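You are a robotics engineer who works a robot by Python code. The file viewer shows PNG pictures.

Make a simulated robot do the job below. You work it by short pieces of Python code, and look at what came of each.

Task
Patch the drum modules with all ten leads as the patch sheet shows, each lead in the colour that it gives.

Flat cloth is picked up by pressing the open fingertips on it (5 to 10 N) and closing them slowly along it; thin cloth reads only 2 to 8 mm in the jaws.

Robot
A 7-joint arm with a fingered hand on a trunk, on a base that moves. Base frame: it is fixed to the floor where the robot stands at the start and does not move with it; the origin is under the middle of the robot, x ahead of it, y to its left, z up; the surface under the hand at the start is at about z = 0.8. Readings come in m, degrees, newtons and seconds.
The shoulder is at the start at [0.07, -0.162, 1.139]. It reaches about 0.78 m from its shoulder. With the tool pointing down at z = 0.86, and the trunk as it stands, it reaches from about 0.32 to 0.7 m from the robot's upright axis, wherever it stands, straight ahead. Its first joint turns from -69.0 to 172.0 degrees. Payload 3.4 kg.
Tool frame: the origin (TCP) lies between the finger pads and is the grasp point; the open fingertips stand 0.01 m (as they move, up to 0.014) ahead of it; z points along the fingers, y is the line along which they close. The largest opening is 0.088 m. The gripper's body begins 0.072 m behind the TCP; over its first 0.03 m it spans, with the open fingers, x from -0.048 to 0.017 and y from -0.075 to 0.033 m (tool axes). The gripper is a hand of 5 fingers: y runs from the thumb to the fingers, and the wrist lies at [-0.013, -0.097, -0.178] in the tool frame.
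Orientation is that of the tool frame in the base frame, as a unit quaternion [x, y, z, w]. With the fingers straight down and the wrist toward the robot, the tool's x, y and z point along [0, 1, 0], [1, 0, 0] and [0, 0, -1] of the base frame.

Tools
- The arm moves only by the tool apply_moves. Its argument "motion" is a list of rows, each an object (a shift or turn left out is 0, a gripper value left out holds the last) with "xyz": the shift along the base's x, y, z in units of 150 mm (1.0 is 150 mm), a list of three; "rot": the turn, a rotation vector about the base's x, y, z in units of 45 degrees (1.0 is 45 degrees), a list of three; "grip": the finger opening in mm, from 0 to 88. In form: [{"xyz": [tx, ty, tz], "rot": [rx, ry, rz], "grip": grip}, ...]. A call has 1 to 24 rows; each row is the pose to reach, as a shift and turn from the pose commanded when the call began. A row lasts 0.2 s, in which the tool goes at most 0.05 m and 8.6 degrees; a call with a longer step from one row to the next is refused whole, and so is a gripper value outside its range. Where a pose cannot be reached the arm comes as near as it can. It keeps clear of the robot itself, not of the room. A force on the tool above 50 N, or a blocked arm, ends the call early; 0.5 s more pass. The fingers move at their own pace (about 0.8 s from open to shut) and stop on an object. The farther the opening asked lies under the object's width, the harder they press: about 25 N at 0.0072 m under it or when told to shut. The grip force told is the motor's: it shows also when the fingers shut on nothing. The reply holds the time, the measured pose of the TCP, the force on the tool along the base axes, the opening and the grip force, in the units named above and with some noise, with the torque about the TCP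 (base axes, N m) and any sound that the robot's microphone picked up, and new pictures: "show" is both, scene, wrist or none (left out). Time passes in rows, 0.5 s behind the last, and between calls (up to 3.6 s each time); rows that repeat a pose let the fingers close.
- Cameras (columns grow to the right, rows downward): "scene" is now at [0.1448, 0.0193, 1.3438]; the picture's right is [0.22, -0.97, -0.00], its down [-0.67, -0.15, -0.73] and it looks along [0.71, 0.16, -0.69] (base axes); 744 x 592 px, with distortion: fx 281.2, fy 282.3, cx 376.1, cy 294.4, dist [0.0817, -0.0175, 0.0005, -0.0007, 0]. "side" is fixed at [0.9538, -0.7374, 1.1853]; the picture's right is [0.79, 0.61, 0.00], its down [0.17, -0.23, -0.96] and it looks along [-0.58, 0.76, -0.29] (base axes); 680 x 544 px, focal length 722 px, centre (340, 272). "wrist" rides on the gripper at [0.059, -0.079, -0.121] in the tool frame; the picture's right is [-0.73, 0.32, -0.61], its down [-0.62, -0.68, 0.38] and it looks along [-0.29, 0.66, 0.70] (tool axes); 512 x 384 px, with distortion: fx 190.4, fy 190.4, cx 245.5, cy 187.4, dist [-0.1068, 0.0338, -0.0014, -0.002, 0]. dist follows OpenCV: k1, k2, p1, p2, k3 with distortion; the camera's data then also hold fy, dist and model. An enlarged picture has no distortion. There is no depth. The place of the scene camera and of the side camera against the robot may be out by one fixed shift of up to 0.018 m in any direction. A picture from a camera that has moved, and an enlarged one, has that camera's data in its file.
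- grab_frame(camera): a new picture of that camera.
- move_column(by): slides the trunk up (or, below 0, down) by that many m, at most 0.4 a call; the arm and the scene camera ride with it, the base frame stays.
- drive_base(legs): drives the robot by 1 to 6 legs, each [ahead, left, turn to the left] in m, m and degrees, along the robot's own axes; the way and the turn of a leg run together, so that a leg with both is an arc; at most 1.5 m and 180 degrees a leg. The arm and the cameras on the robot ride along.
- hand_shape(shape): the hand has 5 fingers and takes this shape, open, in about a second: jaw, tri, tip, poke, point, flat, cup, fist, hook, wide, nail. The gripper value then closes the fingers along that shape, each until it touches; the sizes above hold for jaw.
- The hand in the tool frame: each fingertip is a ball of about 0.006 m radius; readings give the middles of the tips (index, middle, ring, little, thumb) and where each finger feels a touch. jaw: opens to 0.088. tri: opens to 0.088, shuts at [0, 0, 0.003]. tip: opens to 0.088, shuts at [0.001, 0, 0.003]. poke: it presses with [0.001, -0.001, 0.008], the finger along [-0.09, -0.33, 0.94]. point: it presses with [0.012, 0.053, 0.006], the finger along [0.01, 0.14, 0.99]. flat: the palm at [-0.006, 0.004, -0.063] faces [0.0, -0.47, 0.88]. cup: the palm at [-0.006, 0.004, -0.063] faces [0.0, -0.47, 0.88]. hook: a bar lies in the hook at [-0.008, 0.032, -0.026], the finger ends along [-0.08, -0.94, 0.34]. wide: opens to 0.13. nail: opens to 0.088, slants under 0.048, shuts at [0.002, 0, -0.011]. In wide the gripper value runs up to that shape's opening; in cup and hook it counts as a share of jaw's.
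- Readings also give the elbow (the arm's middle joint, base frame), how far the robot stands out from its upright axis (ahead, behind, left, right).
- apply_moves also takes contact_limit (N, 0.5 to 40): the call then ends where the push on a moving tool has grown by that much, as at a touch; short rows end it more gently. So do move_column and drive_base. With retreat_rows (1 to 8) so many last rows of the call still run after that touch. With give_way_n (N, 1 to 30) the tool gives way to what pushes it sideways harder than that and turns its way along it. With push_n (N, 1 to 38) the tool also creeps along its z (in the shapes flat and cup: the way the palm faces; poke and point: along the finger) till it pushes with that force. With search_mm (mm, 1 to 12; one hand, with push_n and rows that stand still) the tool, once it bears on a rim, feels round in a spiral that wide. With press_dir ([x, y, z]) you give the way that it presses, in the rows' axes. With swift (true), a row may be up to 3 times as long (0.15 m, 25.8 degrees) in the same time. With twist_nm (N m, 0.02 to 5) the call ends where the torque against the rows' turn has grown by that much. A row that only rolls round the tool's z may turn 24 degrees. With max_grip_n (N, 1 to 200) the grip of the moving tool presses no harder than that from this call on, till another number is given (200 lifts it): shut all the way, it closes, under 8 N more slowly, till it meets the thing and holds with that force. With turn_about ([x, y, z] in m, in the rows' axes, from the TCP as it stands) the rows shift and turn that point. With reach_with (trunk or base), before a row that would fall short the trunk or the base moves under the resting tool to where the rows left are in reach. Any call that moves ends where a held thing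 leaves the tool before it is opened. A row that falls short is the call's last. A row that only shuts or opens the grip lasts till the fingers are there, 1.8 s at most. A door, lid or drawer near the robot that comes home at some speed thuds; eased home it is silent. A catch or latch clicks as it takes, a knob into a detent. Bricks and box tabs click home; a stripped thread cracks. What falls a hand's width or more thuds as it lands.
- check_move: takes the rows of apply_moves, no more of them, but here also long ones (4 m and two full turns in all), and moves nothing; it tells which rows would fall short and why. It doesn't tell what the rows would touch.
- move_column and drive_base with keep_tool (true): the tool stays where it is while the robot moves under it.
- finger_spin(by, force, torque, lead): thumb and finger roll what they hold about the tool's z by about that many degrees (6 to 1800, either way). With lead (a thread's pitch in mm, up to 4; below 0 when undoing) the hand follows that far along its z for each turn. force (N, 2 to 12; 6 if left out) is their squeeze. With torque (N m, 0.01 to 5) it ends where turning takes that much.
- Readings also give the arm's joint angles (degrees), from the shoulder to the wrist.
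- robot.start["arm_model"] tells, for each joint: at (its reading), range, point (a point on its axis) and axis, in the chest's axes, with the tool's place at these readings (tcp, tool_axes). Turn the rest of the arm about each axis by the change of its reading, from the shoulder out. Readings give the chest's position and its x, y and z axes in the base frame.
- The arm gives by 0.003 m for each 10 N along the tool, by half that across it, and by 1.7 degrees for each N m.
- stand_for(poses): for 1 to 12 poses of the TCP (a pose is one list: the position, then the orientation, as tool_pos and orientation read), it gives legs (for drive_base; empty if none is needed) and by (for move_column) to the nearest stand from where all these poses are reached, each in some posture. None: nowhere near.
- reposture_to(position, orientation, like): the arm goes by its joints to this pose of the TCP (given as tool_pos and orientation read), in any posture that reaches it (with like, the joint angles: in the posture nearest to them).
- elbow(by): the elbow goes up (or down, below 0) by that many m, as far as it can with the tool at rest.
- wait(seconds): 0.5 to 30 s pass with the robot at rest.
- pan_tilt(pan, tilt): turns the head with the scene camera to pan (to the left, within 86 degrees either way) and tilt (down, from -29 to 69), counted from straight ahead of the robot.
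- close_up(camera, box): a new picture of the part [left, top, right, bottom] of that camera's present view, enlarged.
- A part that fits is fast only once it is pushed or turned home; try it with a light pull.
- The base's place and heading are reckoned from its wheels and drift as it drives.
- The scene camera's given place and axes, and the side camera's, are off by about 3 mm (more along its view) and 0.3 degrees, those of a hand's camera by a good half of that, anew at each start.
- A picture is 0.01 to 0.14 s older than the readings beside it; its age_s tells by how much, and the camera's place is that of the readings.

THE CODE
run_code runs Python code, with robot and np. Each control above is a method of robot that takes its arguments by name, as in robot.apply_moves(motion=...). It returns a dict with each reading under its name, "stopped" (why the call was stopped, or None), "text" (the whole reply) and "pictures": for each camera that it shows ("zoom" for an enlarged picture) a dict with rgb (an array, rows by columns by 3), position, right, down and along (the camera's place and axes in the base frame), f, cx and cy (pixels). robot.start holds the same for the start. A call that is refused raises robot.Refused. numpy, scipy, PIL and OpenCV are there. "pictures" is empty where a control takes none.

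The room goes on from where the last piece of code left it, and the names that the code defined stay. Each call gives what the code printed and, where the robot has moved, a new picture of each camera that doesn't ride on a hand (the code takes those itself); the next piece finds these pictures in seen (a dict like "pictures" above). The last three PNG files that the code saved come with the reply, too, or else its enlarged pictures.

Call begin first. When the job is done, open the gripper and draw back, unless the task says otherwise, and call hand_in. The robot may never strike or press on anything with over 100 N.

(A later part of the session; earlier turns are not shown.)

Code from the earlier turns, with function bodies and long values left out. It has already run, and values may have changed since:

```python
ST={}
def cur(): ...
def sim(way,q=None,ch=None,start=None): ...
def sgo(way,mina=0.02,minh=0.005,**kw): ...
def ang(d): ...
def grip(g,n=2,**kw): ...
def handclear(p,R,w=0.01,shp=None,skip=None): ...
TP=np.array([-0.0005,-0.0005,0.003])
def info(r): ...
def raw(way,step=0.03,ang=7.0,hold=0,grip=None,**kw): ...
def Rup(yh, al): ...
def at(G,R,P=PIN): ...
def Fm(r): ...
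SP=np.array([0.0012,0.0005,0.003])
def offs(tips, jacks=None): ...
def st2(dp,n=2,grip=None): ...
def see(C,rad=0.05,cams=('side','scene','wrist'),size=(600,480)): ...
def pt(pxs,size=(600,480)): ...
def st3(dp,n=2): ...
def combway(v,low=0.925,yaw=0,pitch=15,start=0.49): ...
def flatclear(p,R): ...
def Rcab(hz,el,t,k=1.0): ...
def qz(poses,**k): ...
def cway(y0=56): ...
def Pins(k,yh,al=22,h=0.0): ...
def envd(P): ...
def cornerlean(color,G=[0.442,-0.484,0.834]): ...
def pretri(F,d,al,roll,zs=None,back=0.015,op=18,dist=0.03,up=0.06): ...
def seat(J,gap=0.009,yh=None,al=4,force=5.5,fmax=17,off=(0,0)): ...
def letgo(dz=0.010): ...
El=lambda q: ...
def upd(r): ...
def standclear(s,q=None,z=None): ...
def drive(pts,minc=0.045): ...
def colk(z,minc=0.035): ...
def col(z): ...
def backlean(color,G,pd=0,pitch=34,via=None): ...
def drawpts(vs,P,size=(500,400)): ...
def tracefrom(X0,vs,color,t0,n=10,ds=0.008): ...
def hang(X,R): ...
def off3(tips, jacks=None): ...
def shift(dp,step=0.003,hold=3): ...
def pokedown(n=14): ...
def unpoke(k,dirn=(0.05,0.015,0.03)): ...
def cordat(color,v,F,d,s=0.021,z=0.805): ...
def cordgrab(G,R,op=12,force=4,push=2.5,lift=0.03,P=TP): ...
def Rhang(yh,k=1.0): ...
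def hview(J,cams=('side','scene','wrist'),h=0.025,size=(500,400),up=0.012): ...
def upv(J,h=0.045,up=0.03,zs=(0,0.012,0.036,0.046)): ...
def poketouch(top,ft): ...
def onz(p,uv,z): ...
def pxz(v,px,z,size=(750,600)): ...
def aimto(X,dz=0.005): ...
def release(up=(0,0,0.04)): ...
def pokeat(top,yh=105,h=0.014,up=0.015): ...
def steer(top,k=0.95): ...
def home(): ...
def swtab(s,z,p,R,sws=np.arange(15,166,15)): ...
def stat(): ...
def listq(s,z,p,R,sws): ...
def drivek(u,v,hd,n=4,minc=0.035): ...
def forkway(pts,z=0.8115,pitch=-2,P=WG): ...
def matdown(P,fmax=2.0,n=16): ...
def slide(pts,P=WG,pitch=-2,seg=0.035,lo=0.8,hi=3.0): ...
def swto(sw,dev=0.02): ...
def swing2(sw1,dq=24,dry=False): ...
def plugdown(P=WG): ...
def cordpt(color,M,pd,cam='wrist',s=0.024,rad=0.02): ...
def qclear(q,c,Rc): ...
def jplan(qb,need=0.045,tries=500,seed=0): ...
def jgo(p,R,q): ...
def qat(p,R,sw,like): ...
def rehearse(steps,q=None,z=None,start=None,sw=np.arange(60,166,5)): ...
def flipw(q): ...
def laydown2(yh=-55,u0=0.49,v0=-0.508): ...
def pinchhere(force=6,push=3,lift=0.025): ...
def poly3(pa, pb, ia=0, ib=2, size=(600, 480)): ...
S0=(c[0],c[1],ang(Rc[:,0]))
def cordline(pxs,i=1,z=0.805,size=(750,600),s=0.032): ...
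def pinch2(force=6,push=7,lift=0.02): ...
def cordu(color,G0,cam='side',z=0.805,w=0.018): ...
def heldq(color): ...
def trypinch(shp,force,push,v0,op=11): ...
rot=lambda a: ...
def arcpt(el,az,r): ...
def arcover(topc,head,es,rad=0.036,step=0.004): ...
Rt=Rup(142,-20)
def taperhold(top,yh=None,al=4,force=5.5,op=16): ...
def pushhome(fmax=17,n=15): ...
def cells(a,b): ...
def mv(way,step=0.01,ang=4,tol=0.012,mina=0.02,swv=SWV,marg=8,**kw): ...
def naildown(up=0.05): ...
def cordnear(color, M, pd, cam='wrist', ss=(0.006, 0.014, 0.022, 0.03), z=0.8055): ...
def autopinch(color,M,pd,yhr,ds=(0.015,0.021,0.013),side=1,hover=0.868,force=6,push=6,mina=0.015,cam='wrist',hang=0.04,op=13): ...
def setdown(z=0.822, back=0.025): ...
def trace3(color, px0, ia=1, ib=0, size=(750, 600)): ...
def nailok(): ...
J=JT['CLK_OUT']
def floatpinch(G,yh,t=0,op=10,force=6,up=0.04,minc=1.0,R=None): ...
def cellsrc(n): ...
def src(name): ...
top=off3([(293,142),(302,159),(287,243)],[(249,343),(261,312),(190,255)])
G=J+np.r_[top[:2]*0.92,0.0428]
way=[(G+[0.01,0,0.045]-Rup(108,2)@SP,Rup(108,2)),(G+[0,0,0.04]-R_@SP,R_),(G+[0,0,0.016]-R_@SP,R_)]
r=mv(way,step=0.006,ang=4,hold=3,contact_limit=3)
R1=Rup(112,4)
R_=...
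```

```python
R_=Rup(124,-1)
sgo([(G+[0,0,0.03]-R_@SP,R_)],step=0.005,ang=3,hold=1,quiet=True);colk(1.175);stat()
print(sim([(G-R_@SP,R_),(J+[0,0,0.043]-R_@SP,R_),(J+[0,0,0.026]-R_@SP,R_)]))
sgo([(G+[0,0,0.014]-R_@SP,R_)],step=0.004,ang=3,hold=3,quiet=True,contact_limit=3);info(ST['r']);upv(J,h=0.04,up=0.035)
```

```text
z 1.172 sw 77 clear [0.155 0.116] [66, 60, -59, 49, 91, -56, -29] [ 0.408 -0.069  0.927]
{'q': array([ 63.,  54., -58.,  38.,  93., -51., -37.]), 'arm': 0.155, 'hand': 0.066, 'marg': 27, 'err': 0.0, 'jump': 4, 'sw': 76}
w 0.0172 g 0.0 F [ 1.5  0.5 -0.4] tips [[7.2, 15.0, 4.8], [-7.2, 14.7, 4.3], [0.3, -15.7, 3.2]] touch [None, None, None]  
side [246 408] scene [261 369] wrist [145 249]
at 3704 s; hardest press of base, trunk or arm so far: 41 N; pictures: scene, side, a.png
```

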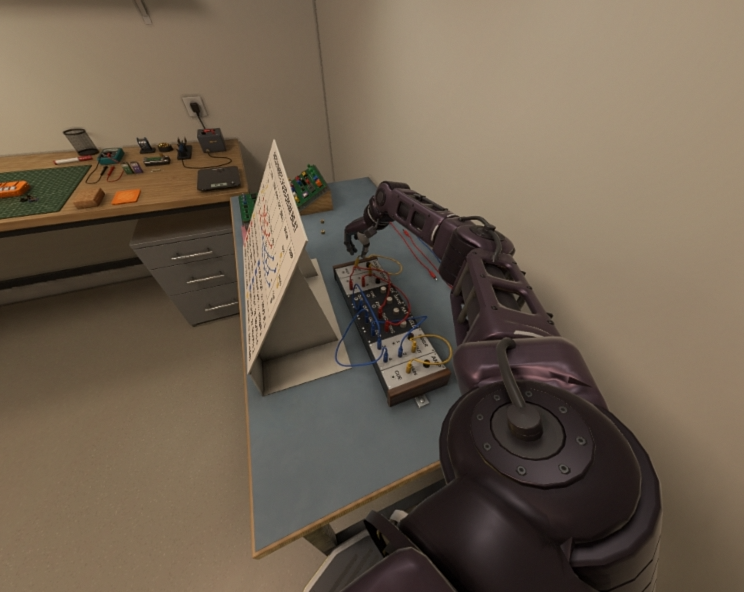

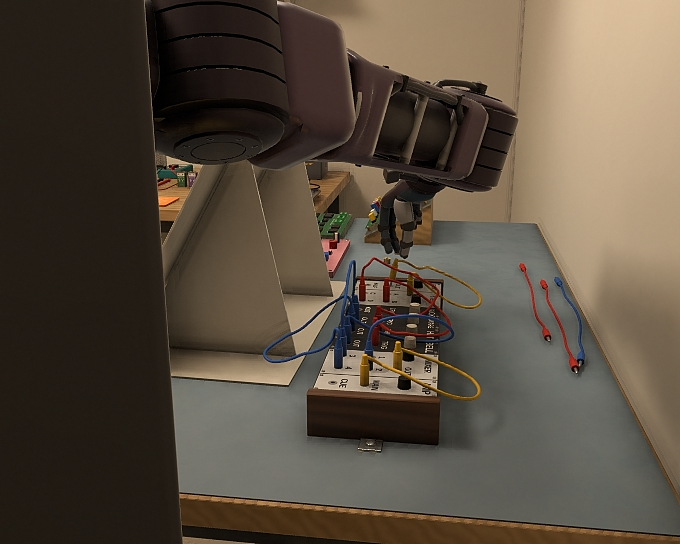

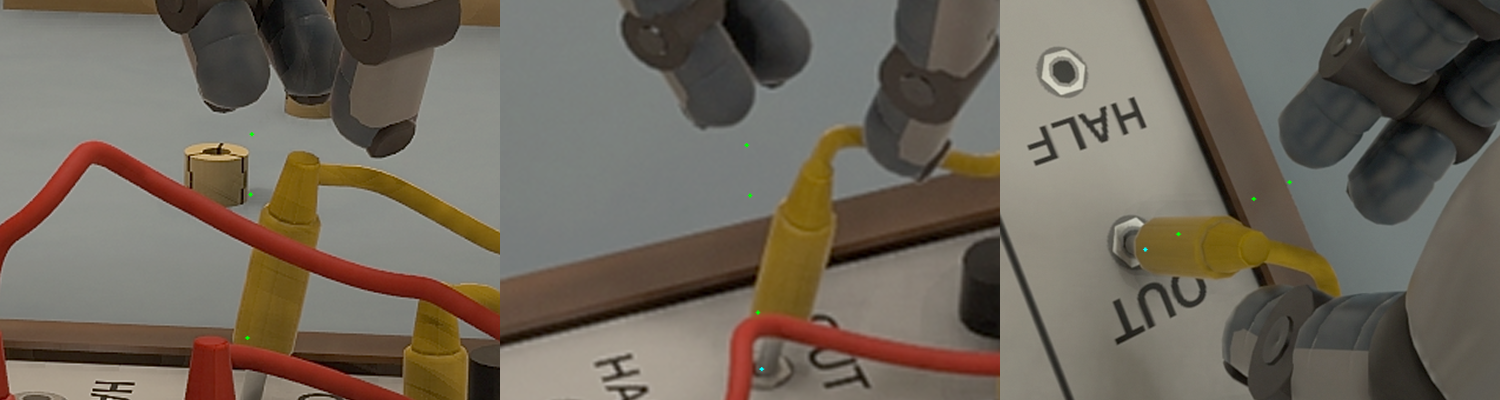

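```python
jk=[(248,408),(268,369),(130,241)]
top=off3([(303,158),(316,170),(253,244)],jk)
fi=off3([(232,75),(218,93),(320,130)],jk);fm=off3([(305,68),(275,50),(385,185)],jk);ft=off3([(372,122),(405,140),(262,335)],jk)
mid=((fi+fm)/2+ft)/2;p,R=cur();print(mid*1e3,(p+R@SP-J)*1e3)
```

```text
tip - jack [ 8.2 -7.4 44.2] [0.2 0.2 0.1]
tip - jack [-3.7  4.8 54.1] [0.4 0.2 0.5]
tip - jack [ 8.  12.3 54. ] [0.9 0.2 0.7]
tip - jack [ 19.4 -18.5  53.9] [0.4 0.7 0.6]
[10.7893 -4.9769 53.9806] [ 7.081  -8.2741 57.1369]
at 3704 s; hardest press of base, trunk or arm so far: 41 N; pictures: none, as the robot has not moved
```

```python
def taperhold2(top,mid,force=5.5,zt=0.041):
    p,R=ST['cmd'];d=np.r_[top[:2]*0.92,zt]-mid
    r=raw([(p+[d[0],d[1],0],R),(p+d,R)],step=0.002,hold=2);info(r)
    r=grip(0,8,max_grip_n=force);info(r)
    p,R=ST['cmd'];r=raw([(p+np.r_[-top[:2]*0.92,0.0004],R)],step=0.0012,hold=3);info(r)
taperhold2(top,mid);upv(J,h=0.04,up=0.028)
```

```text
w 0.0172 g 0.0 F [0.1 0.3 0.3] tips [[7.2, 15.0, 4.8], [-7.2, 14.7, 4.3], [0.3, -15.7, 3.2]] touch [None, None, None]  
w 0.0000 g 5.5 F [-0.  -0.2 -0.9] tips [[7.3, 0.4, 3.2], [-7.1, 0.4, 2.9], [-2.0, -4.8, 2.7]] touch [None, None, None]  
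w 0.0000 g 5.4 F [ 0.3 -0.2  0.3] tips [[7.3, 0.4, 3.2], [-6.5, 1.4, 3.5], [-0.2, -4.9, 2.5]] touch [None, None, None]  
side [246 367] scene [259 335] wrist [162 232]
at 3712 s; hardest press of base, trunk or arm so far: 41 N; pictures: scene, side, a.png
```

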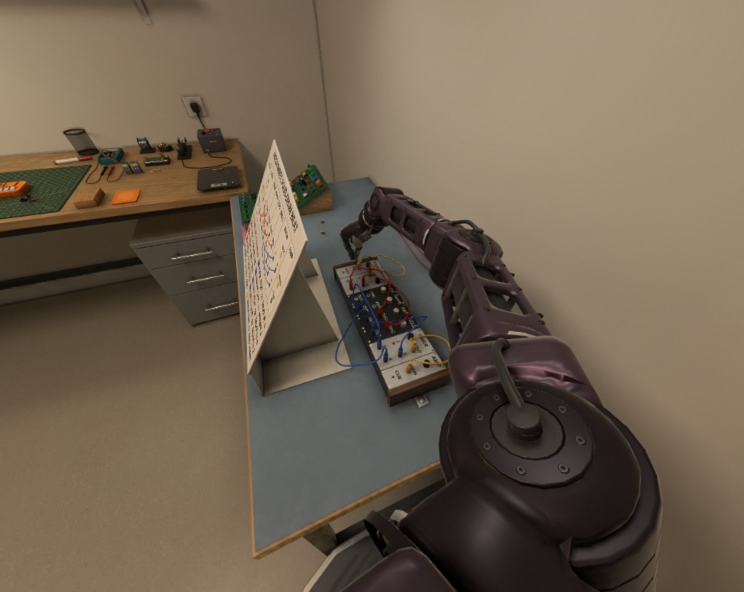

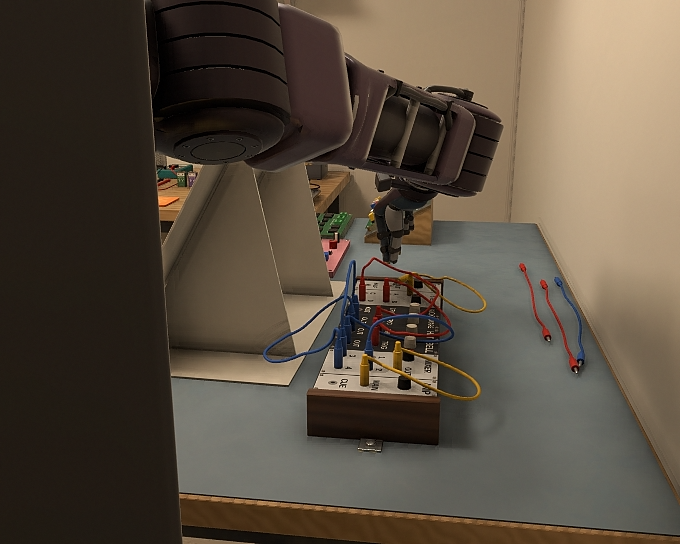

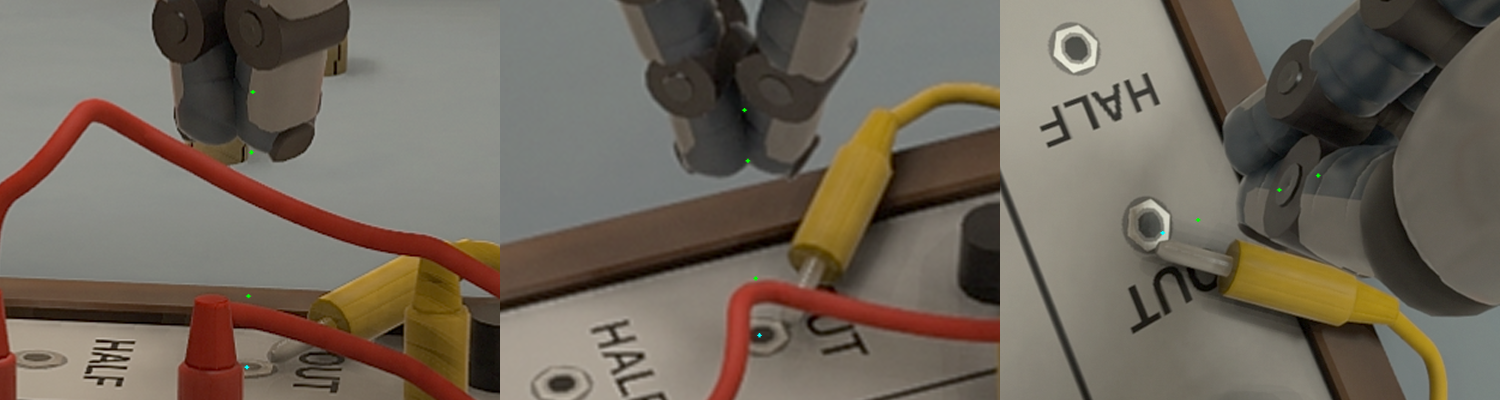

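```python
p,R=ST['cmd'];raw([(p+[0,0,0.03],R)],step=0.008,hold=1,contact_limit=3)
mv([at([0.425,-0.055,0.93],Rup(105,0),TP)],step=0.01,ang=4,hold=2,grip=10);stat()
see([0.445,-0.048,0.865],0.05)
```

```text
z 1.172 sw 77 clear [0.151 0.125] [67, 61, -60, 52, 77, -53, -3] [ 0.424 -0.055  0.935]
at 3717 s; hardest press of base, trunk or arm so far: 41 N; pictures: scene, side, a.png
```

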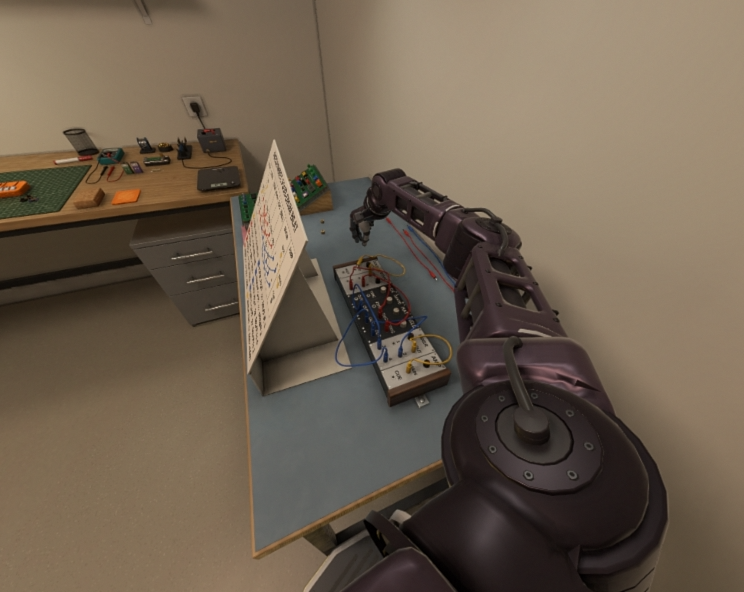

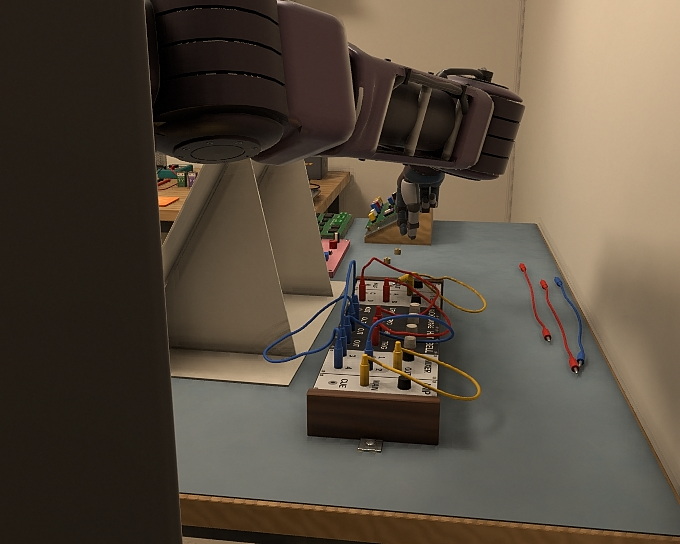

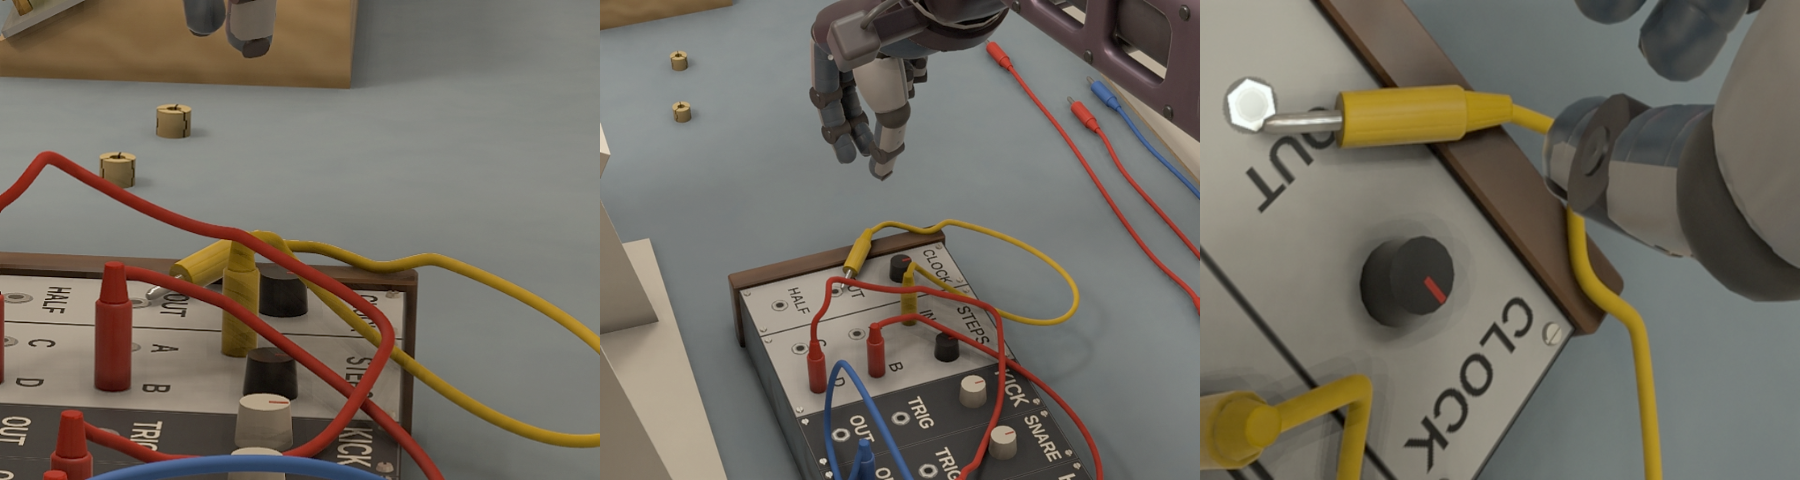

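```python
mv([at([0.475,-0.03,0.925],Rt(100,14),TP)],step=0.01,ang=4,hold=2);stat()
see([0.445,-0.028,0.86],0.035)
```

```text
z 1.172 sw 80 clear [0.132 0.118] [58, 65, -56, 50, 81, -35, -6] [ 0.474 -0.03   0.93 ]
at 3720 s; hardest press of base, trunk or arm so far: 41 N; pictures: scene, side, a.png
```

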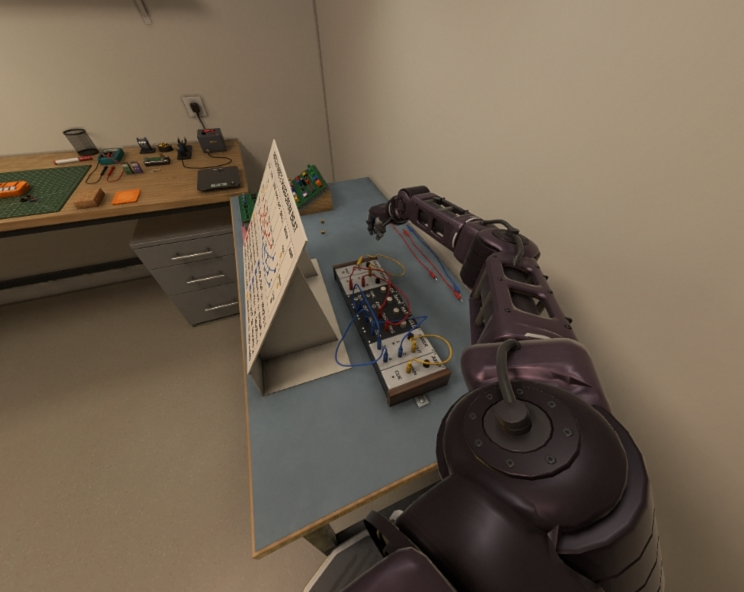

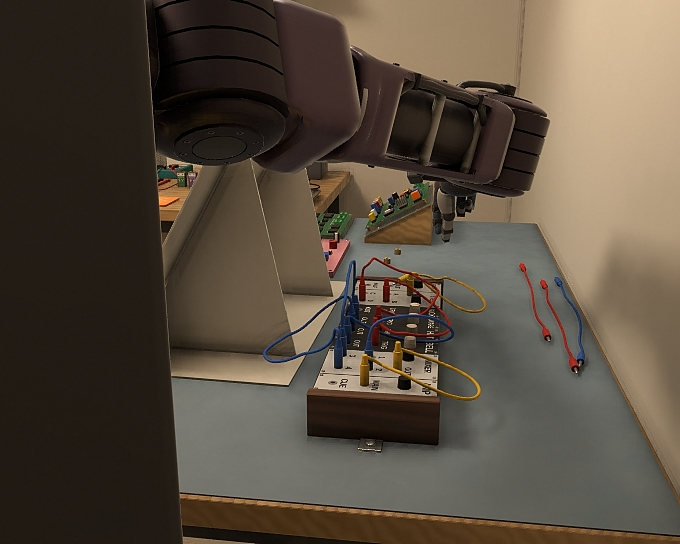

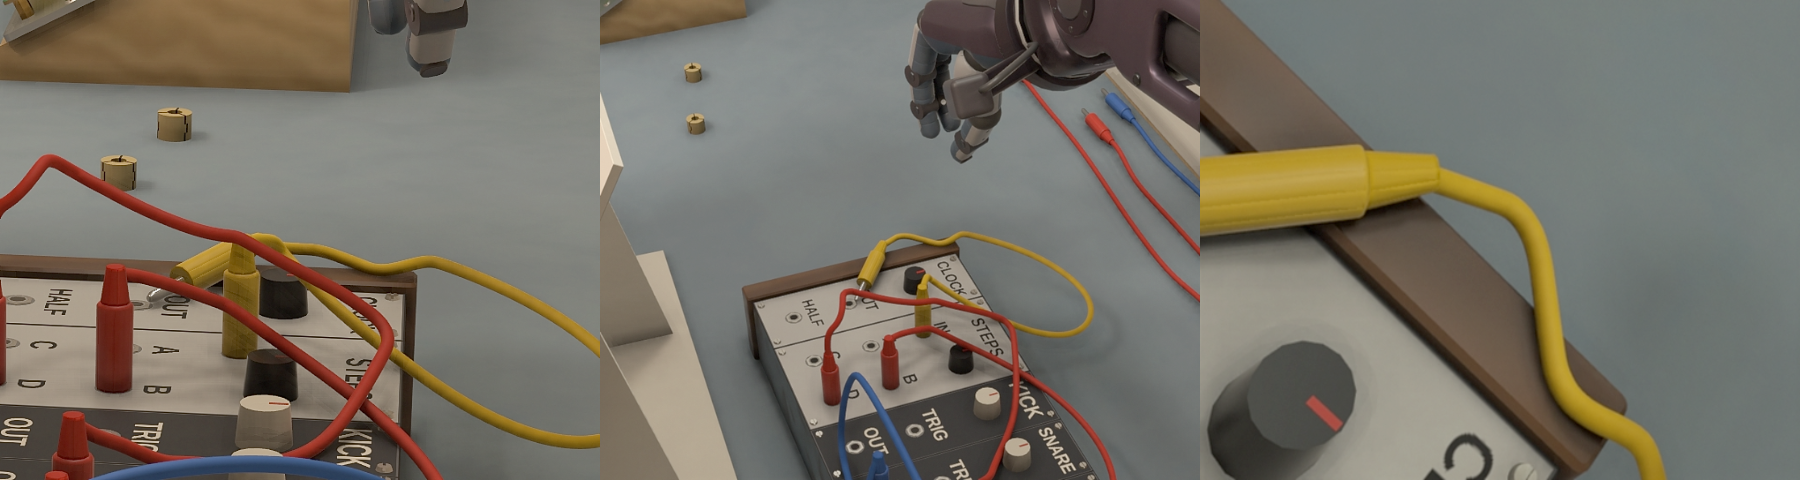

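```python
Tq,e1=pt([None,(885,243),(1438,175)]);K1,e2=pt([(288,244),(902,236),(1520,210)]);K2,e3=pt([(345,257),(926,240),(1546,305)]);print(Tq,e1,K1,e2,K2,e3)
for z in (0.858,0.860,0.862): print([pxz(ST['vs'][2],q,z,(600,480)).round(4) for q in ((238,175),(320,210),(346,305))])
print(np.linalg.norm(K1-Tq),ang(K1-Tq),ang(K2-K1))
for yh in (90,100,108):
    G=K1+[0,0,0.001];print(yh,handclear(*at(G,Rt(yh,10),TP),0.010,'tri')[:2],sim([at(G+[0,0,0.04],Rt(yh,10),TP),at(G,Rt(yh,10),TP)]))
```

```text
[ 0.4325 -0.0321  0.8629] [0.7 0.7] [ 0.4439 -0.0248  0.8589] [3.  2.6 1.3] [ 0.4581 -0.0307  0.8566] [0.4 1.8 1.8]
[array([ 0.432 , -0.0281,  0.858 ]), array([ 0.4443, -0.0226,  0.858 ]), array([ 0.4563, -0.0309,  0.858 ])]
[array([ 0.432 , -0.0295,  0.86  ]), array([ 0.4441, -0.0241,  0.86  ]), array([ 0.4561, -0.0322,  0.86  ])]
[array([ 0.432 , -0.0309,  0.862 ]), array([ 0.444 , -0.0255,  0.862 ]), array([ 0.4558, -0.0336,  0.862 ])]
0.014077295651680003 32.462588834399035 -22.661432559117785
90 [(-2.0, 'cheek', [0, -12, 3]), (4.0, 'case', [0, -12, 3])] {'q': array([ 58.,  55., -61.,  43.,  64., -32.,  18.]), 'arm': 0.12, 'hand': 0.051, 'marg': 41, 'err': 0.0, 'jump': 15, 'sw': 83}
100 [(-2.0, 'cheek', [0, -12, 3]), (4.0, 'case', [0, -12, 3])] {'q': array([ 58.,  54., -56.,  36.,  83., -33., -13.]), 'arm': 0.12, 'hand': 0.051, 'marg': 34, 'err': 0.0, 'jump': 5, 'sw': 78}
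108 [(-2.0, 'cheek', [0, -12, 3]), (4.0, 'case', [0, -12, 3])] {'q': array([ 60.,  49., -49.,  22.,  96., -39., -41.]), 'arm': 0.121, 'hand': 0.051, 'marg': 20, 'err': 0.0, 'jump': 11, 'sw': 69}
at 3720 s; hardest press of base, trunk or arm so far: 41 N; pictures: none, as the robot has not moved
```

```python
G=np.array([0.4440,-0.0258,0.8607])
for t in (0,3,6): print(t,handclear(*at(G,Rt(93,t),TP),0.009,'tri')[:1],sim([at(G+[0,0,0.04],Rt(93,t),TP),at(G,Rt(93,t),TP)]))
R=floatpinch(G,93,2,op=9,minc=0.5)
r=raw([at(G+[-0.003,-0.002,0.03],R,TP),at([0.425,-0.045,0.925],R,TP)],step=0.006,hold=3,contact_limit=4);info(r);print(heldq('y'))
see([0.42,-0.05,0.895],0.05)
```

```text
0 [(0.7, 'cheek', [0, -11, 3])] {'q': array([ 71.,  39., -57.,   4.,  81., -42., -22.]), 'arm': 0.083, 'hand': 0.05, 'marg': 2, 'err': 0.0035, 'jump': 17, 'sw': -112}
3 [(0.2, 'cheek', [0, -11, 3])] {'q': array([ 64.,  49., -59.,  27.,  75., -40.,  -4.]), 'arm': 0.135, 'hand': 0.052, 'marg': 25, 'err': 0.0, 'jump': 9, 'sw': 75}
6 [(-0.4, 'cheek', [0, -11, 3])] {'q': array([ 61.,  52., -60.,  35.,  73., -37.,   3.]), 'arm': 0.129, 'hand': 0.052, 'marg': 33, 'err': 0.0, 'jump': 8, 'sw': 79}
[ 0.444  -0.0258  0.8607] [(0.3, 'cheek', [0, -11, 3]), (6.3, 'case', [0, -11, 3])] (0.4, 'cheek', [0, -10, 3])
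Traceback (most recent call last):
  File "code677", line 3, in <module>
    R=floatpinch(G,93,2,op=9,minc=0.5)
  File "code655", line 3, in floatpinch
    G=np.array(G,float);R=Rt(yh,t) if R is None else R;hc=[h for h in handclear(*at(G,R,TP),op/1e3,'tri')];hc2=handclear(*at(G,R,TP),0.0,'tri');print(G.round(4),hc[:2],hc2[0]);assert hc[0][0]>minc
                                                                                                                                                                                       ^^^^^^^^^^^^^
AssertionError
at 3720 s; hardest press of base, trunk or arm so far: 41 N; pictures: none, as the robot has not moved
```

```python
G=np.array([0.4440,-0.0258,0.8612])
R=floatpinch(G,93,3,op=9,minc=0.3)
r=raw([at(G+[-0.003,-0.002,0.03],R,TP),at([0.425,-0.045,0.925],R,TP)],step=0.006,hold=3,contact_limit=4);info(r);print(heldq('y'))
see([0.42,-0.05,0.895],0.05)
```

```text
[ 0.444  -0.0258  0.8612] [(0.7, 'cheek', [0, -11, 3]), (6.7, 'case', [0, -11, 3])] (0.7, 'cheek', [0, -10, 3])
w 0.0099 g 0.1 F [ 0.2  0.7 -0.4] tips [[7.4, 11.3, 3.3], [-7.0, 11.4, 3.7], [0.6, -12.3, 2.4]] touch [None, None, None]  
w 0.0000 g 5.5 F [-0.4  0.7  0.2] tips [[6.5, -1.3, 1.5], [-7.0, 0.2, 2.7], [-1.2, -2.2, 3.6]] touch [None, None, None]  
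w 0.0000 g 6.6 F [-0.   0.1  0.1] tips [[6.4, 1.3, 2.9], [-8.3, 0.9, 2.9], [-1.2, -2.0, 2.0]] touch [None, None, None]  
0
at 3732 s; hardest press of base, trunk or arm so far: 41 N; pictures: scene, side, a.png
```

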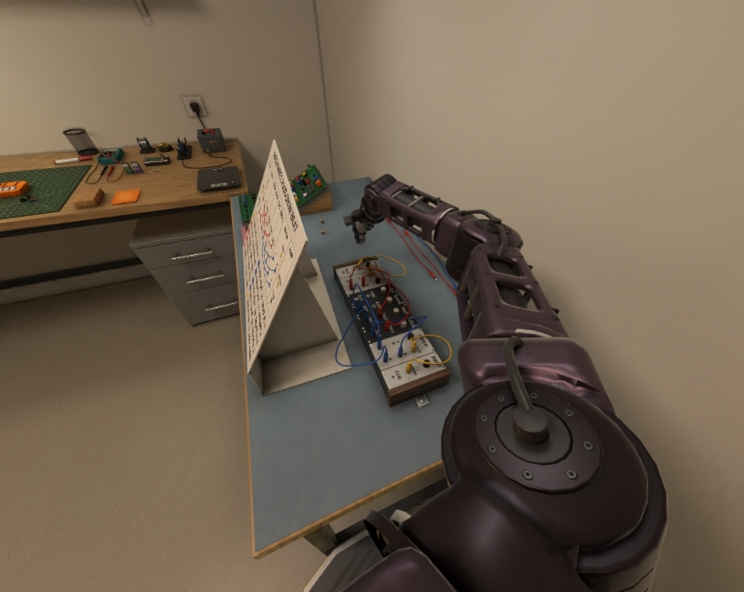

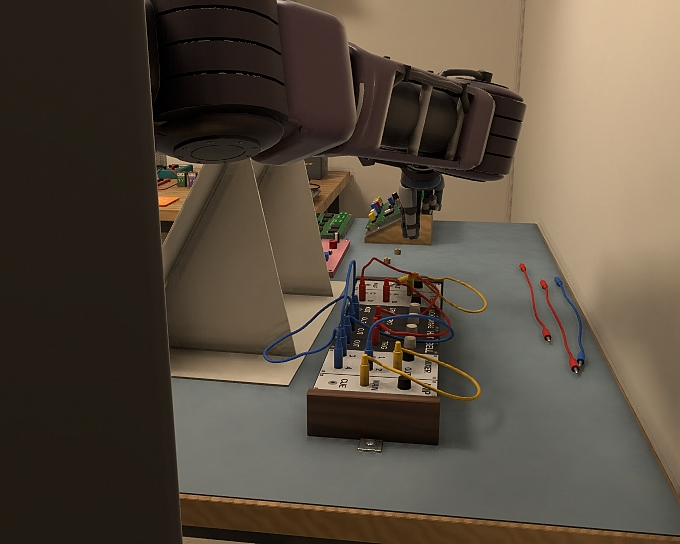

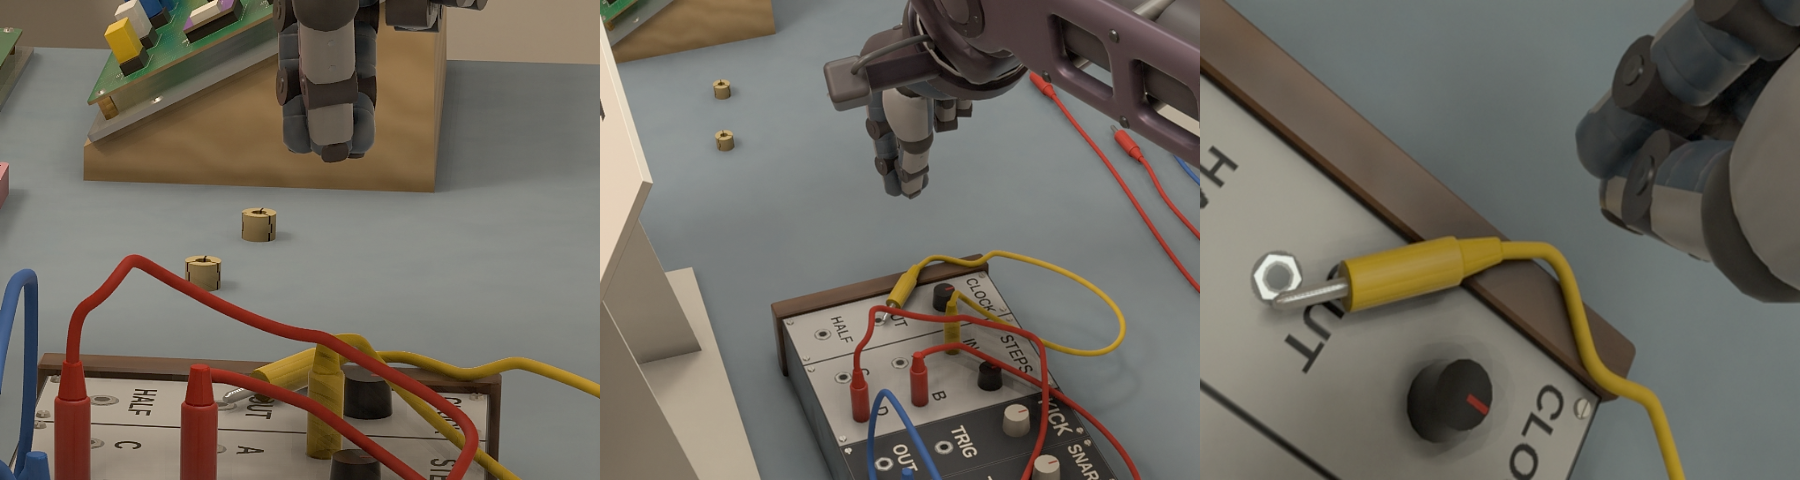

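```python
Tq,e1=pt([None,(918,268),(1503,249)]);K1,e2=pt([None,(936,259),(1548,255)]);print(Tq,e1,K1,e2,[pxz(ST['vs'][2],(348,255),z,(600,480)).round(4) for z in (0.857,0.859)])
G=pxz(ST['vs'][2],(346,254),0.858,(600,480))+[0,-0.0005,0];R=Rt(93,2)
print(sim([at(G+[0,0,0.04],R,TP),at(G+[0,0,-0.003],R,TP)]))
colk(1.15);stat();R=Rt(93,0);print(sim([at(G+[0,0,0.04],R,TP),at(G+[0,0,-0.003],R,TP)]))
sgo([at(G+[0,0,0.04],R,TP),at(G+[0,0,0.008],R,TP)],step=0.008,ang=4,hold=1,quiet=True,contact_limit=3,grip=9,minh=-0.003)
r=raw([at(G+[0,0,-0.003],R,TP)],step=0.001,contact_limit=1.5);print('touch',(cur()[0]+R@TP).round(4));info(r)
see(G,0.025)
```

```text
[ 0.4344 -0.0326  0.8559] [0.8 0.8] [ 0.4476 -0.0246  0.8525] [2.2 2.2] [array([ 0.4435, -0.0273,  0.857 ]), array([ 0.4428, -0.0285,  0.859 ])]
{'q': array([ 64.,  48., -61.,  26.,  77., -40.,  -5.]), 'arm': 0.131, 'hand': 0.046, 'marg': 24, 'err': 0.0, 'jump': 11, 'sw': 77}
z 1.151 sw 79 clear [0.138 0.12 ] [69, 62, -64, 58, 66, -53, 18] [ 0.426 -0.047  0.931]
{'q': array([ 68.,  48., -61.,  25.,  76., -45.,  -5.]), 'arm': 0.135, 'hand': 0.046, 'marg': 23, 'err': 0.0, 'jump': 14, 'sw': 75}
touch [ 0.4432 -0.0299  0.8605]
w 0.0090 g 0.1 F [ 0.7 -0.4  0.9] tips [[6.9, 9.3, 4.0], [-6.8, 11.4, 3.3], [0.8, -10.9, 1.6]] touch [None, None, [-2.7, -11.8, 9.0]]  stopped in row 12: the force on the tool changed by as much as was asked; the commanded pose now lies on the row's line, as far along as the tool got
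at 3741 s; hardest press of base, trunk or arm so far: 41 N; pictures: scene, side, a.png
```

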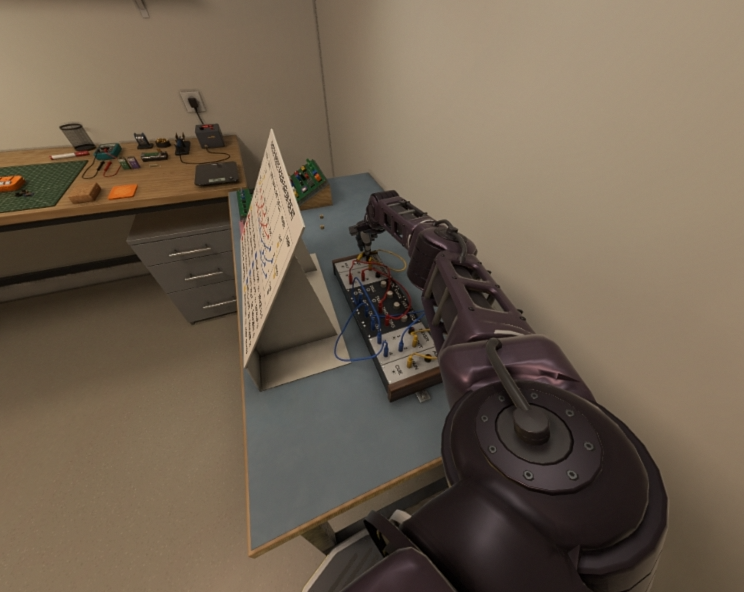

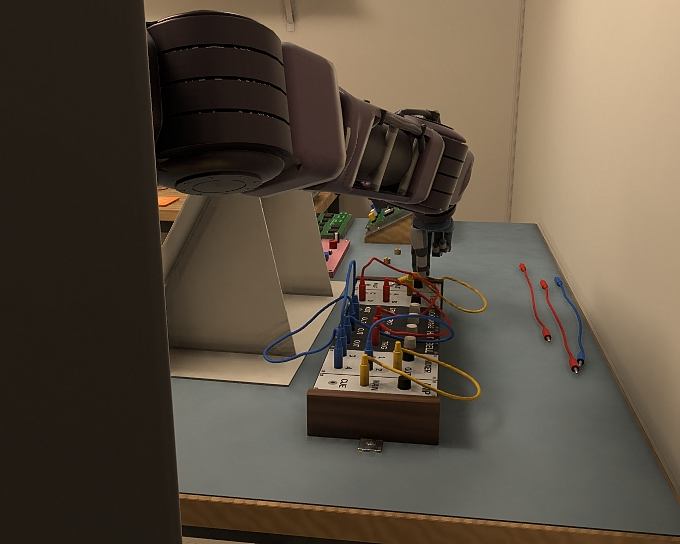

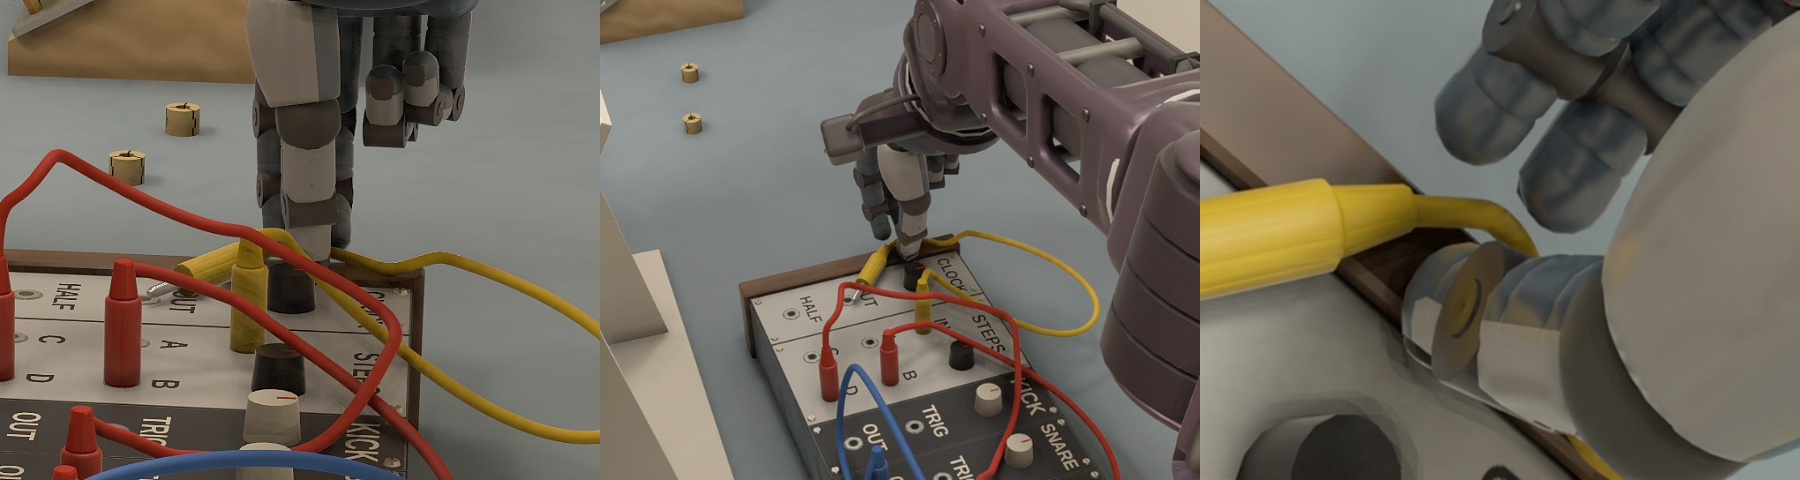

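```python
r=grip(0,6,max_grip_n=6,push_n=2.5,press_dir=[0,0,-1]);info(r);print((cur()[0]+R@TP).round(4))
r=raw([at(G+[-0.003,-0.002,0.03],R,TP),at([0.425,-0.045,0.925],R,TP)],step=0.006,hold=3,contact_limit=4);info(r);print(heldq('y'))
see([0.42,-0.05,0.895],0.05)
```

```text
w 0.0000 g 4.6 F [-0.9 -0.9  2.1] tips [[6.2, -1.9, 2.0], [-6.4, 0.7, 3.8], [0.3, -10.3, 3.3]] touch [None, [-3.4, -1.8, 10.0], [-2.5, -11.3, 9.8]]  
[ 0.4428 -0.03    0.8599]
w 0.0000 g 5.3 F [-0.2 -0.1  0.6] tips [[6.2, -4.2, 1.2], [-7.7, 1.0, 2.4], [-0.8, -7.4, 1.2]] touch [None, None, None]  
782
at 3746 s; hardest press of base, trunk or arm so far: 41 N; pictures: scene, side, a.png
```

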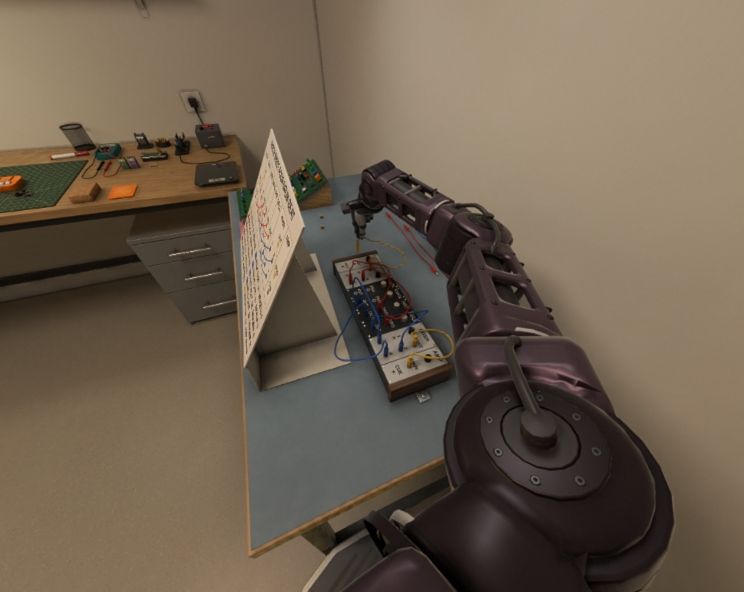

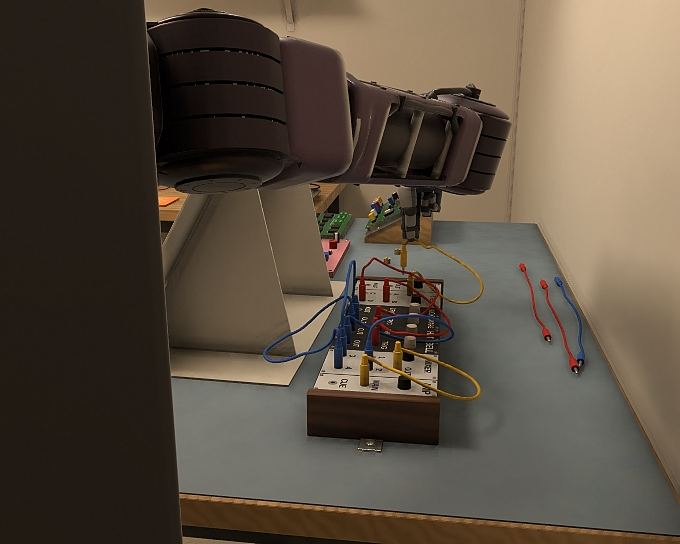

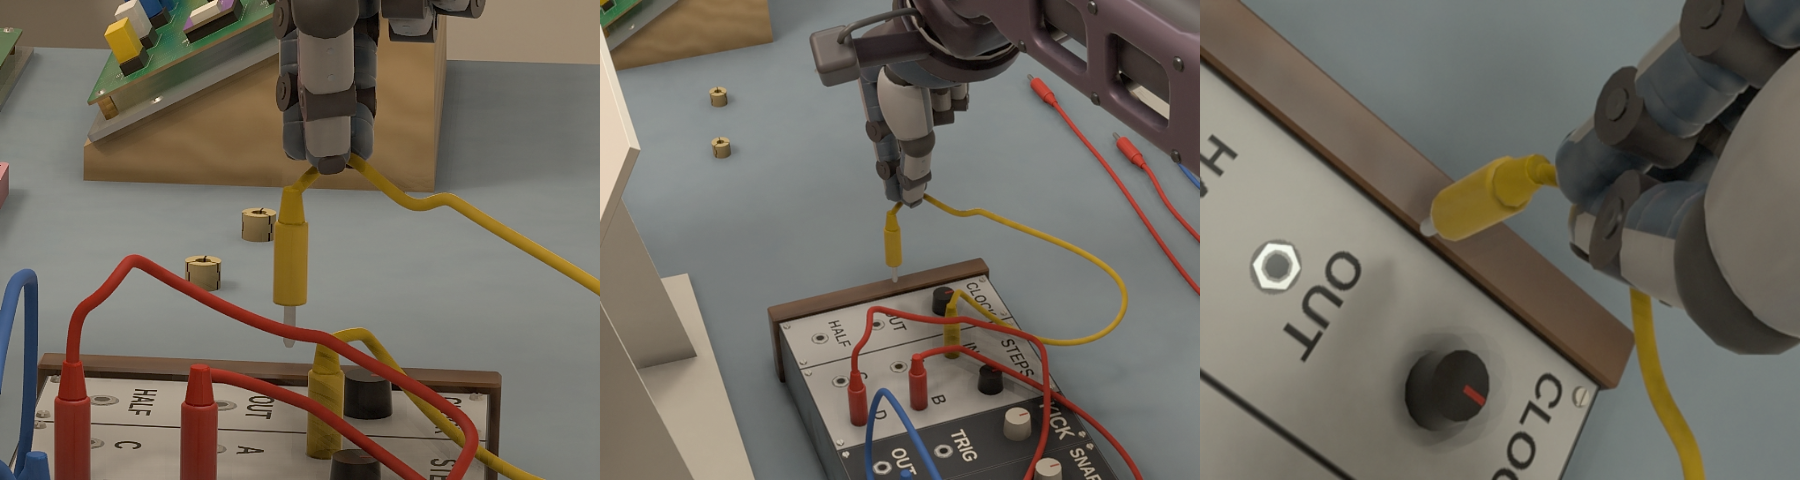

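```python
X,e=pt([(290,348),(895,282),(1425,231)]);print(X,e)
p,R=ST['cmd'];d=J-X
way=[(p+d+[-0.01,0.005,0.018],R),(p+d+[-0.052,0.012,0.012],R),(p+d+[-0.012,0.003,0.008],R),(p+d+[0,0,0.005],R)]
print(sim(way));r=sgo(way,step=0.011,hold=4,quiet=True);info(r);hview(J,h=0.022,up=0.012)
```

```text
[ 0.4172 -0.0445  0.8613] [0.8 0.5 1.2]
{'q': array([ 67.,  62., -63.,  62.,  64., -56.,  23.]), 'arm': 0.07, 'hand': 0.061, 'marg': 22, 'err': 0.0, 'jump': 9, 'sw': 79}
w 0.0000 g 5.8 F [-0.4 -0.6 -0.1] tips [[6.2, -4.2, 1.2], [-7.7, 1.0, 2.4], [-0.8, -7.4, 1.2]] touch [None, None, None]  
side [247 330] scene [257 307] wrist [194 227]
at 3750 s; hardest press of base, trunk or arm so far: 41 N; pictures: scene, side, a.png
```

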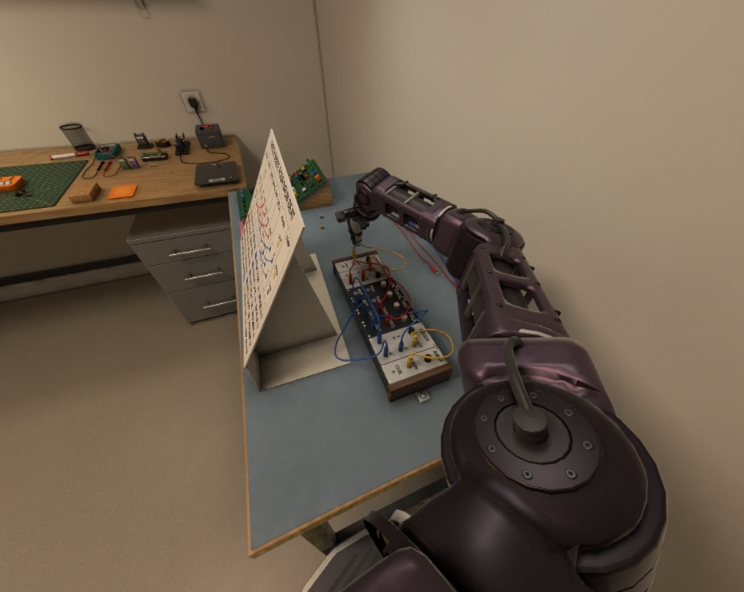

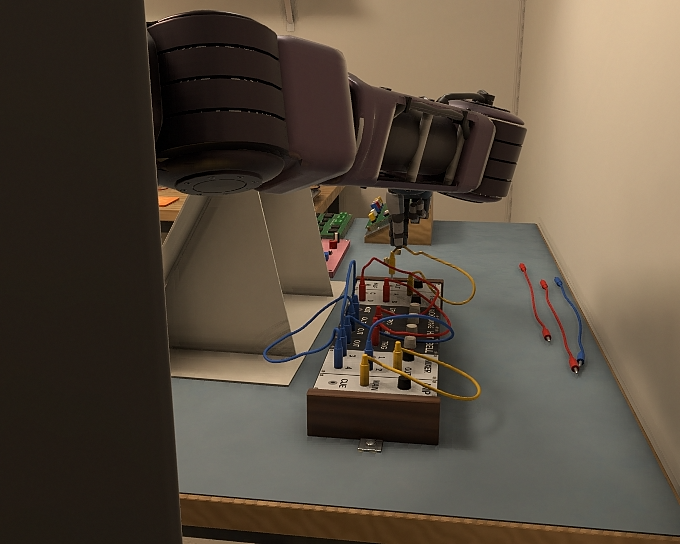

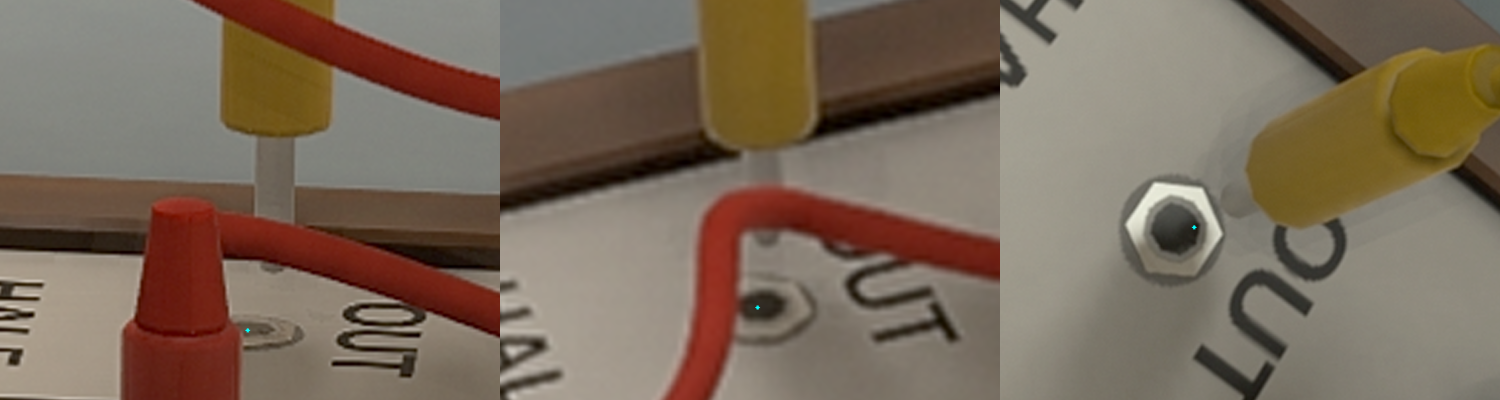

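```python
d=off3([(273,271),(267,245),(227,202)],[(254,330),(262,306),(175,228)])
shift([-d[0],-d[1],0.001-d[2]],step=0.002,hold=4);hview(J,h=0.016,up=0.008)
```

```text
tip - jack [1.5 2.8 4.6] [0.2 0.2 0.2]
side [247 319] scene [257 298] wrist [196 226]
at 3751 s; hardest press of base, trunk or arm so far: 41 N; pictures: scene, side, a.png
```

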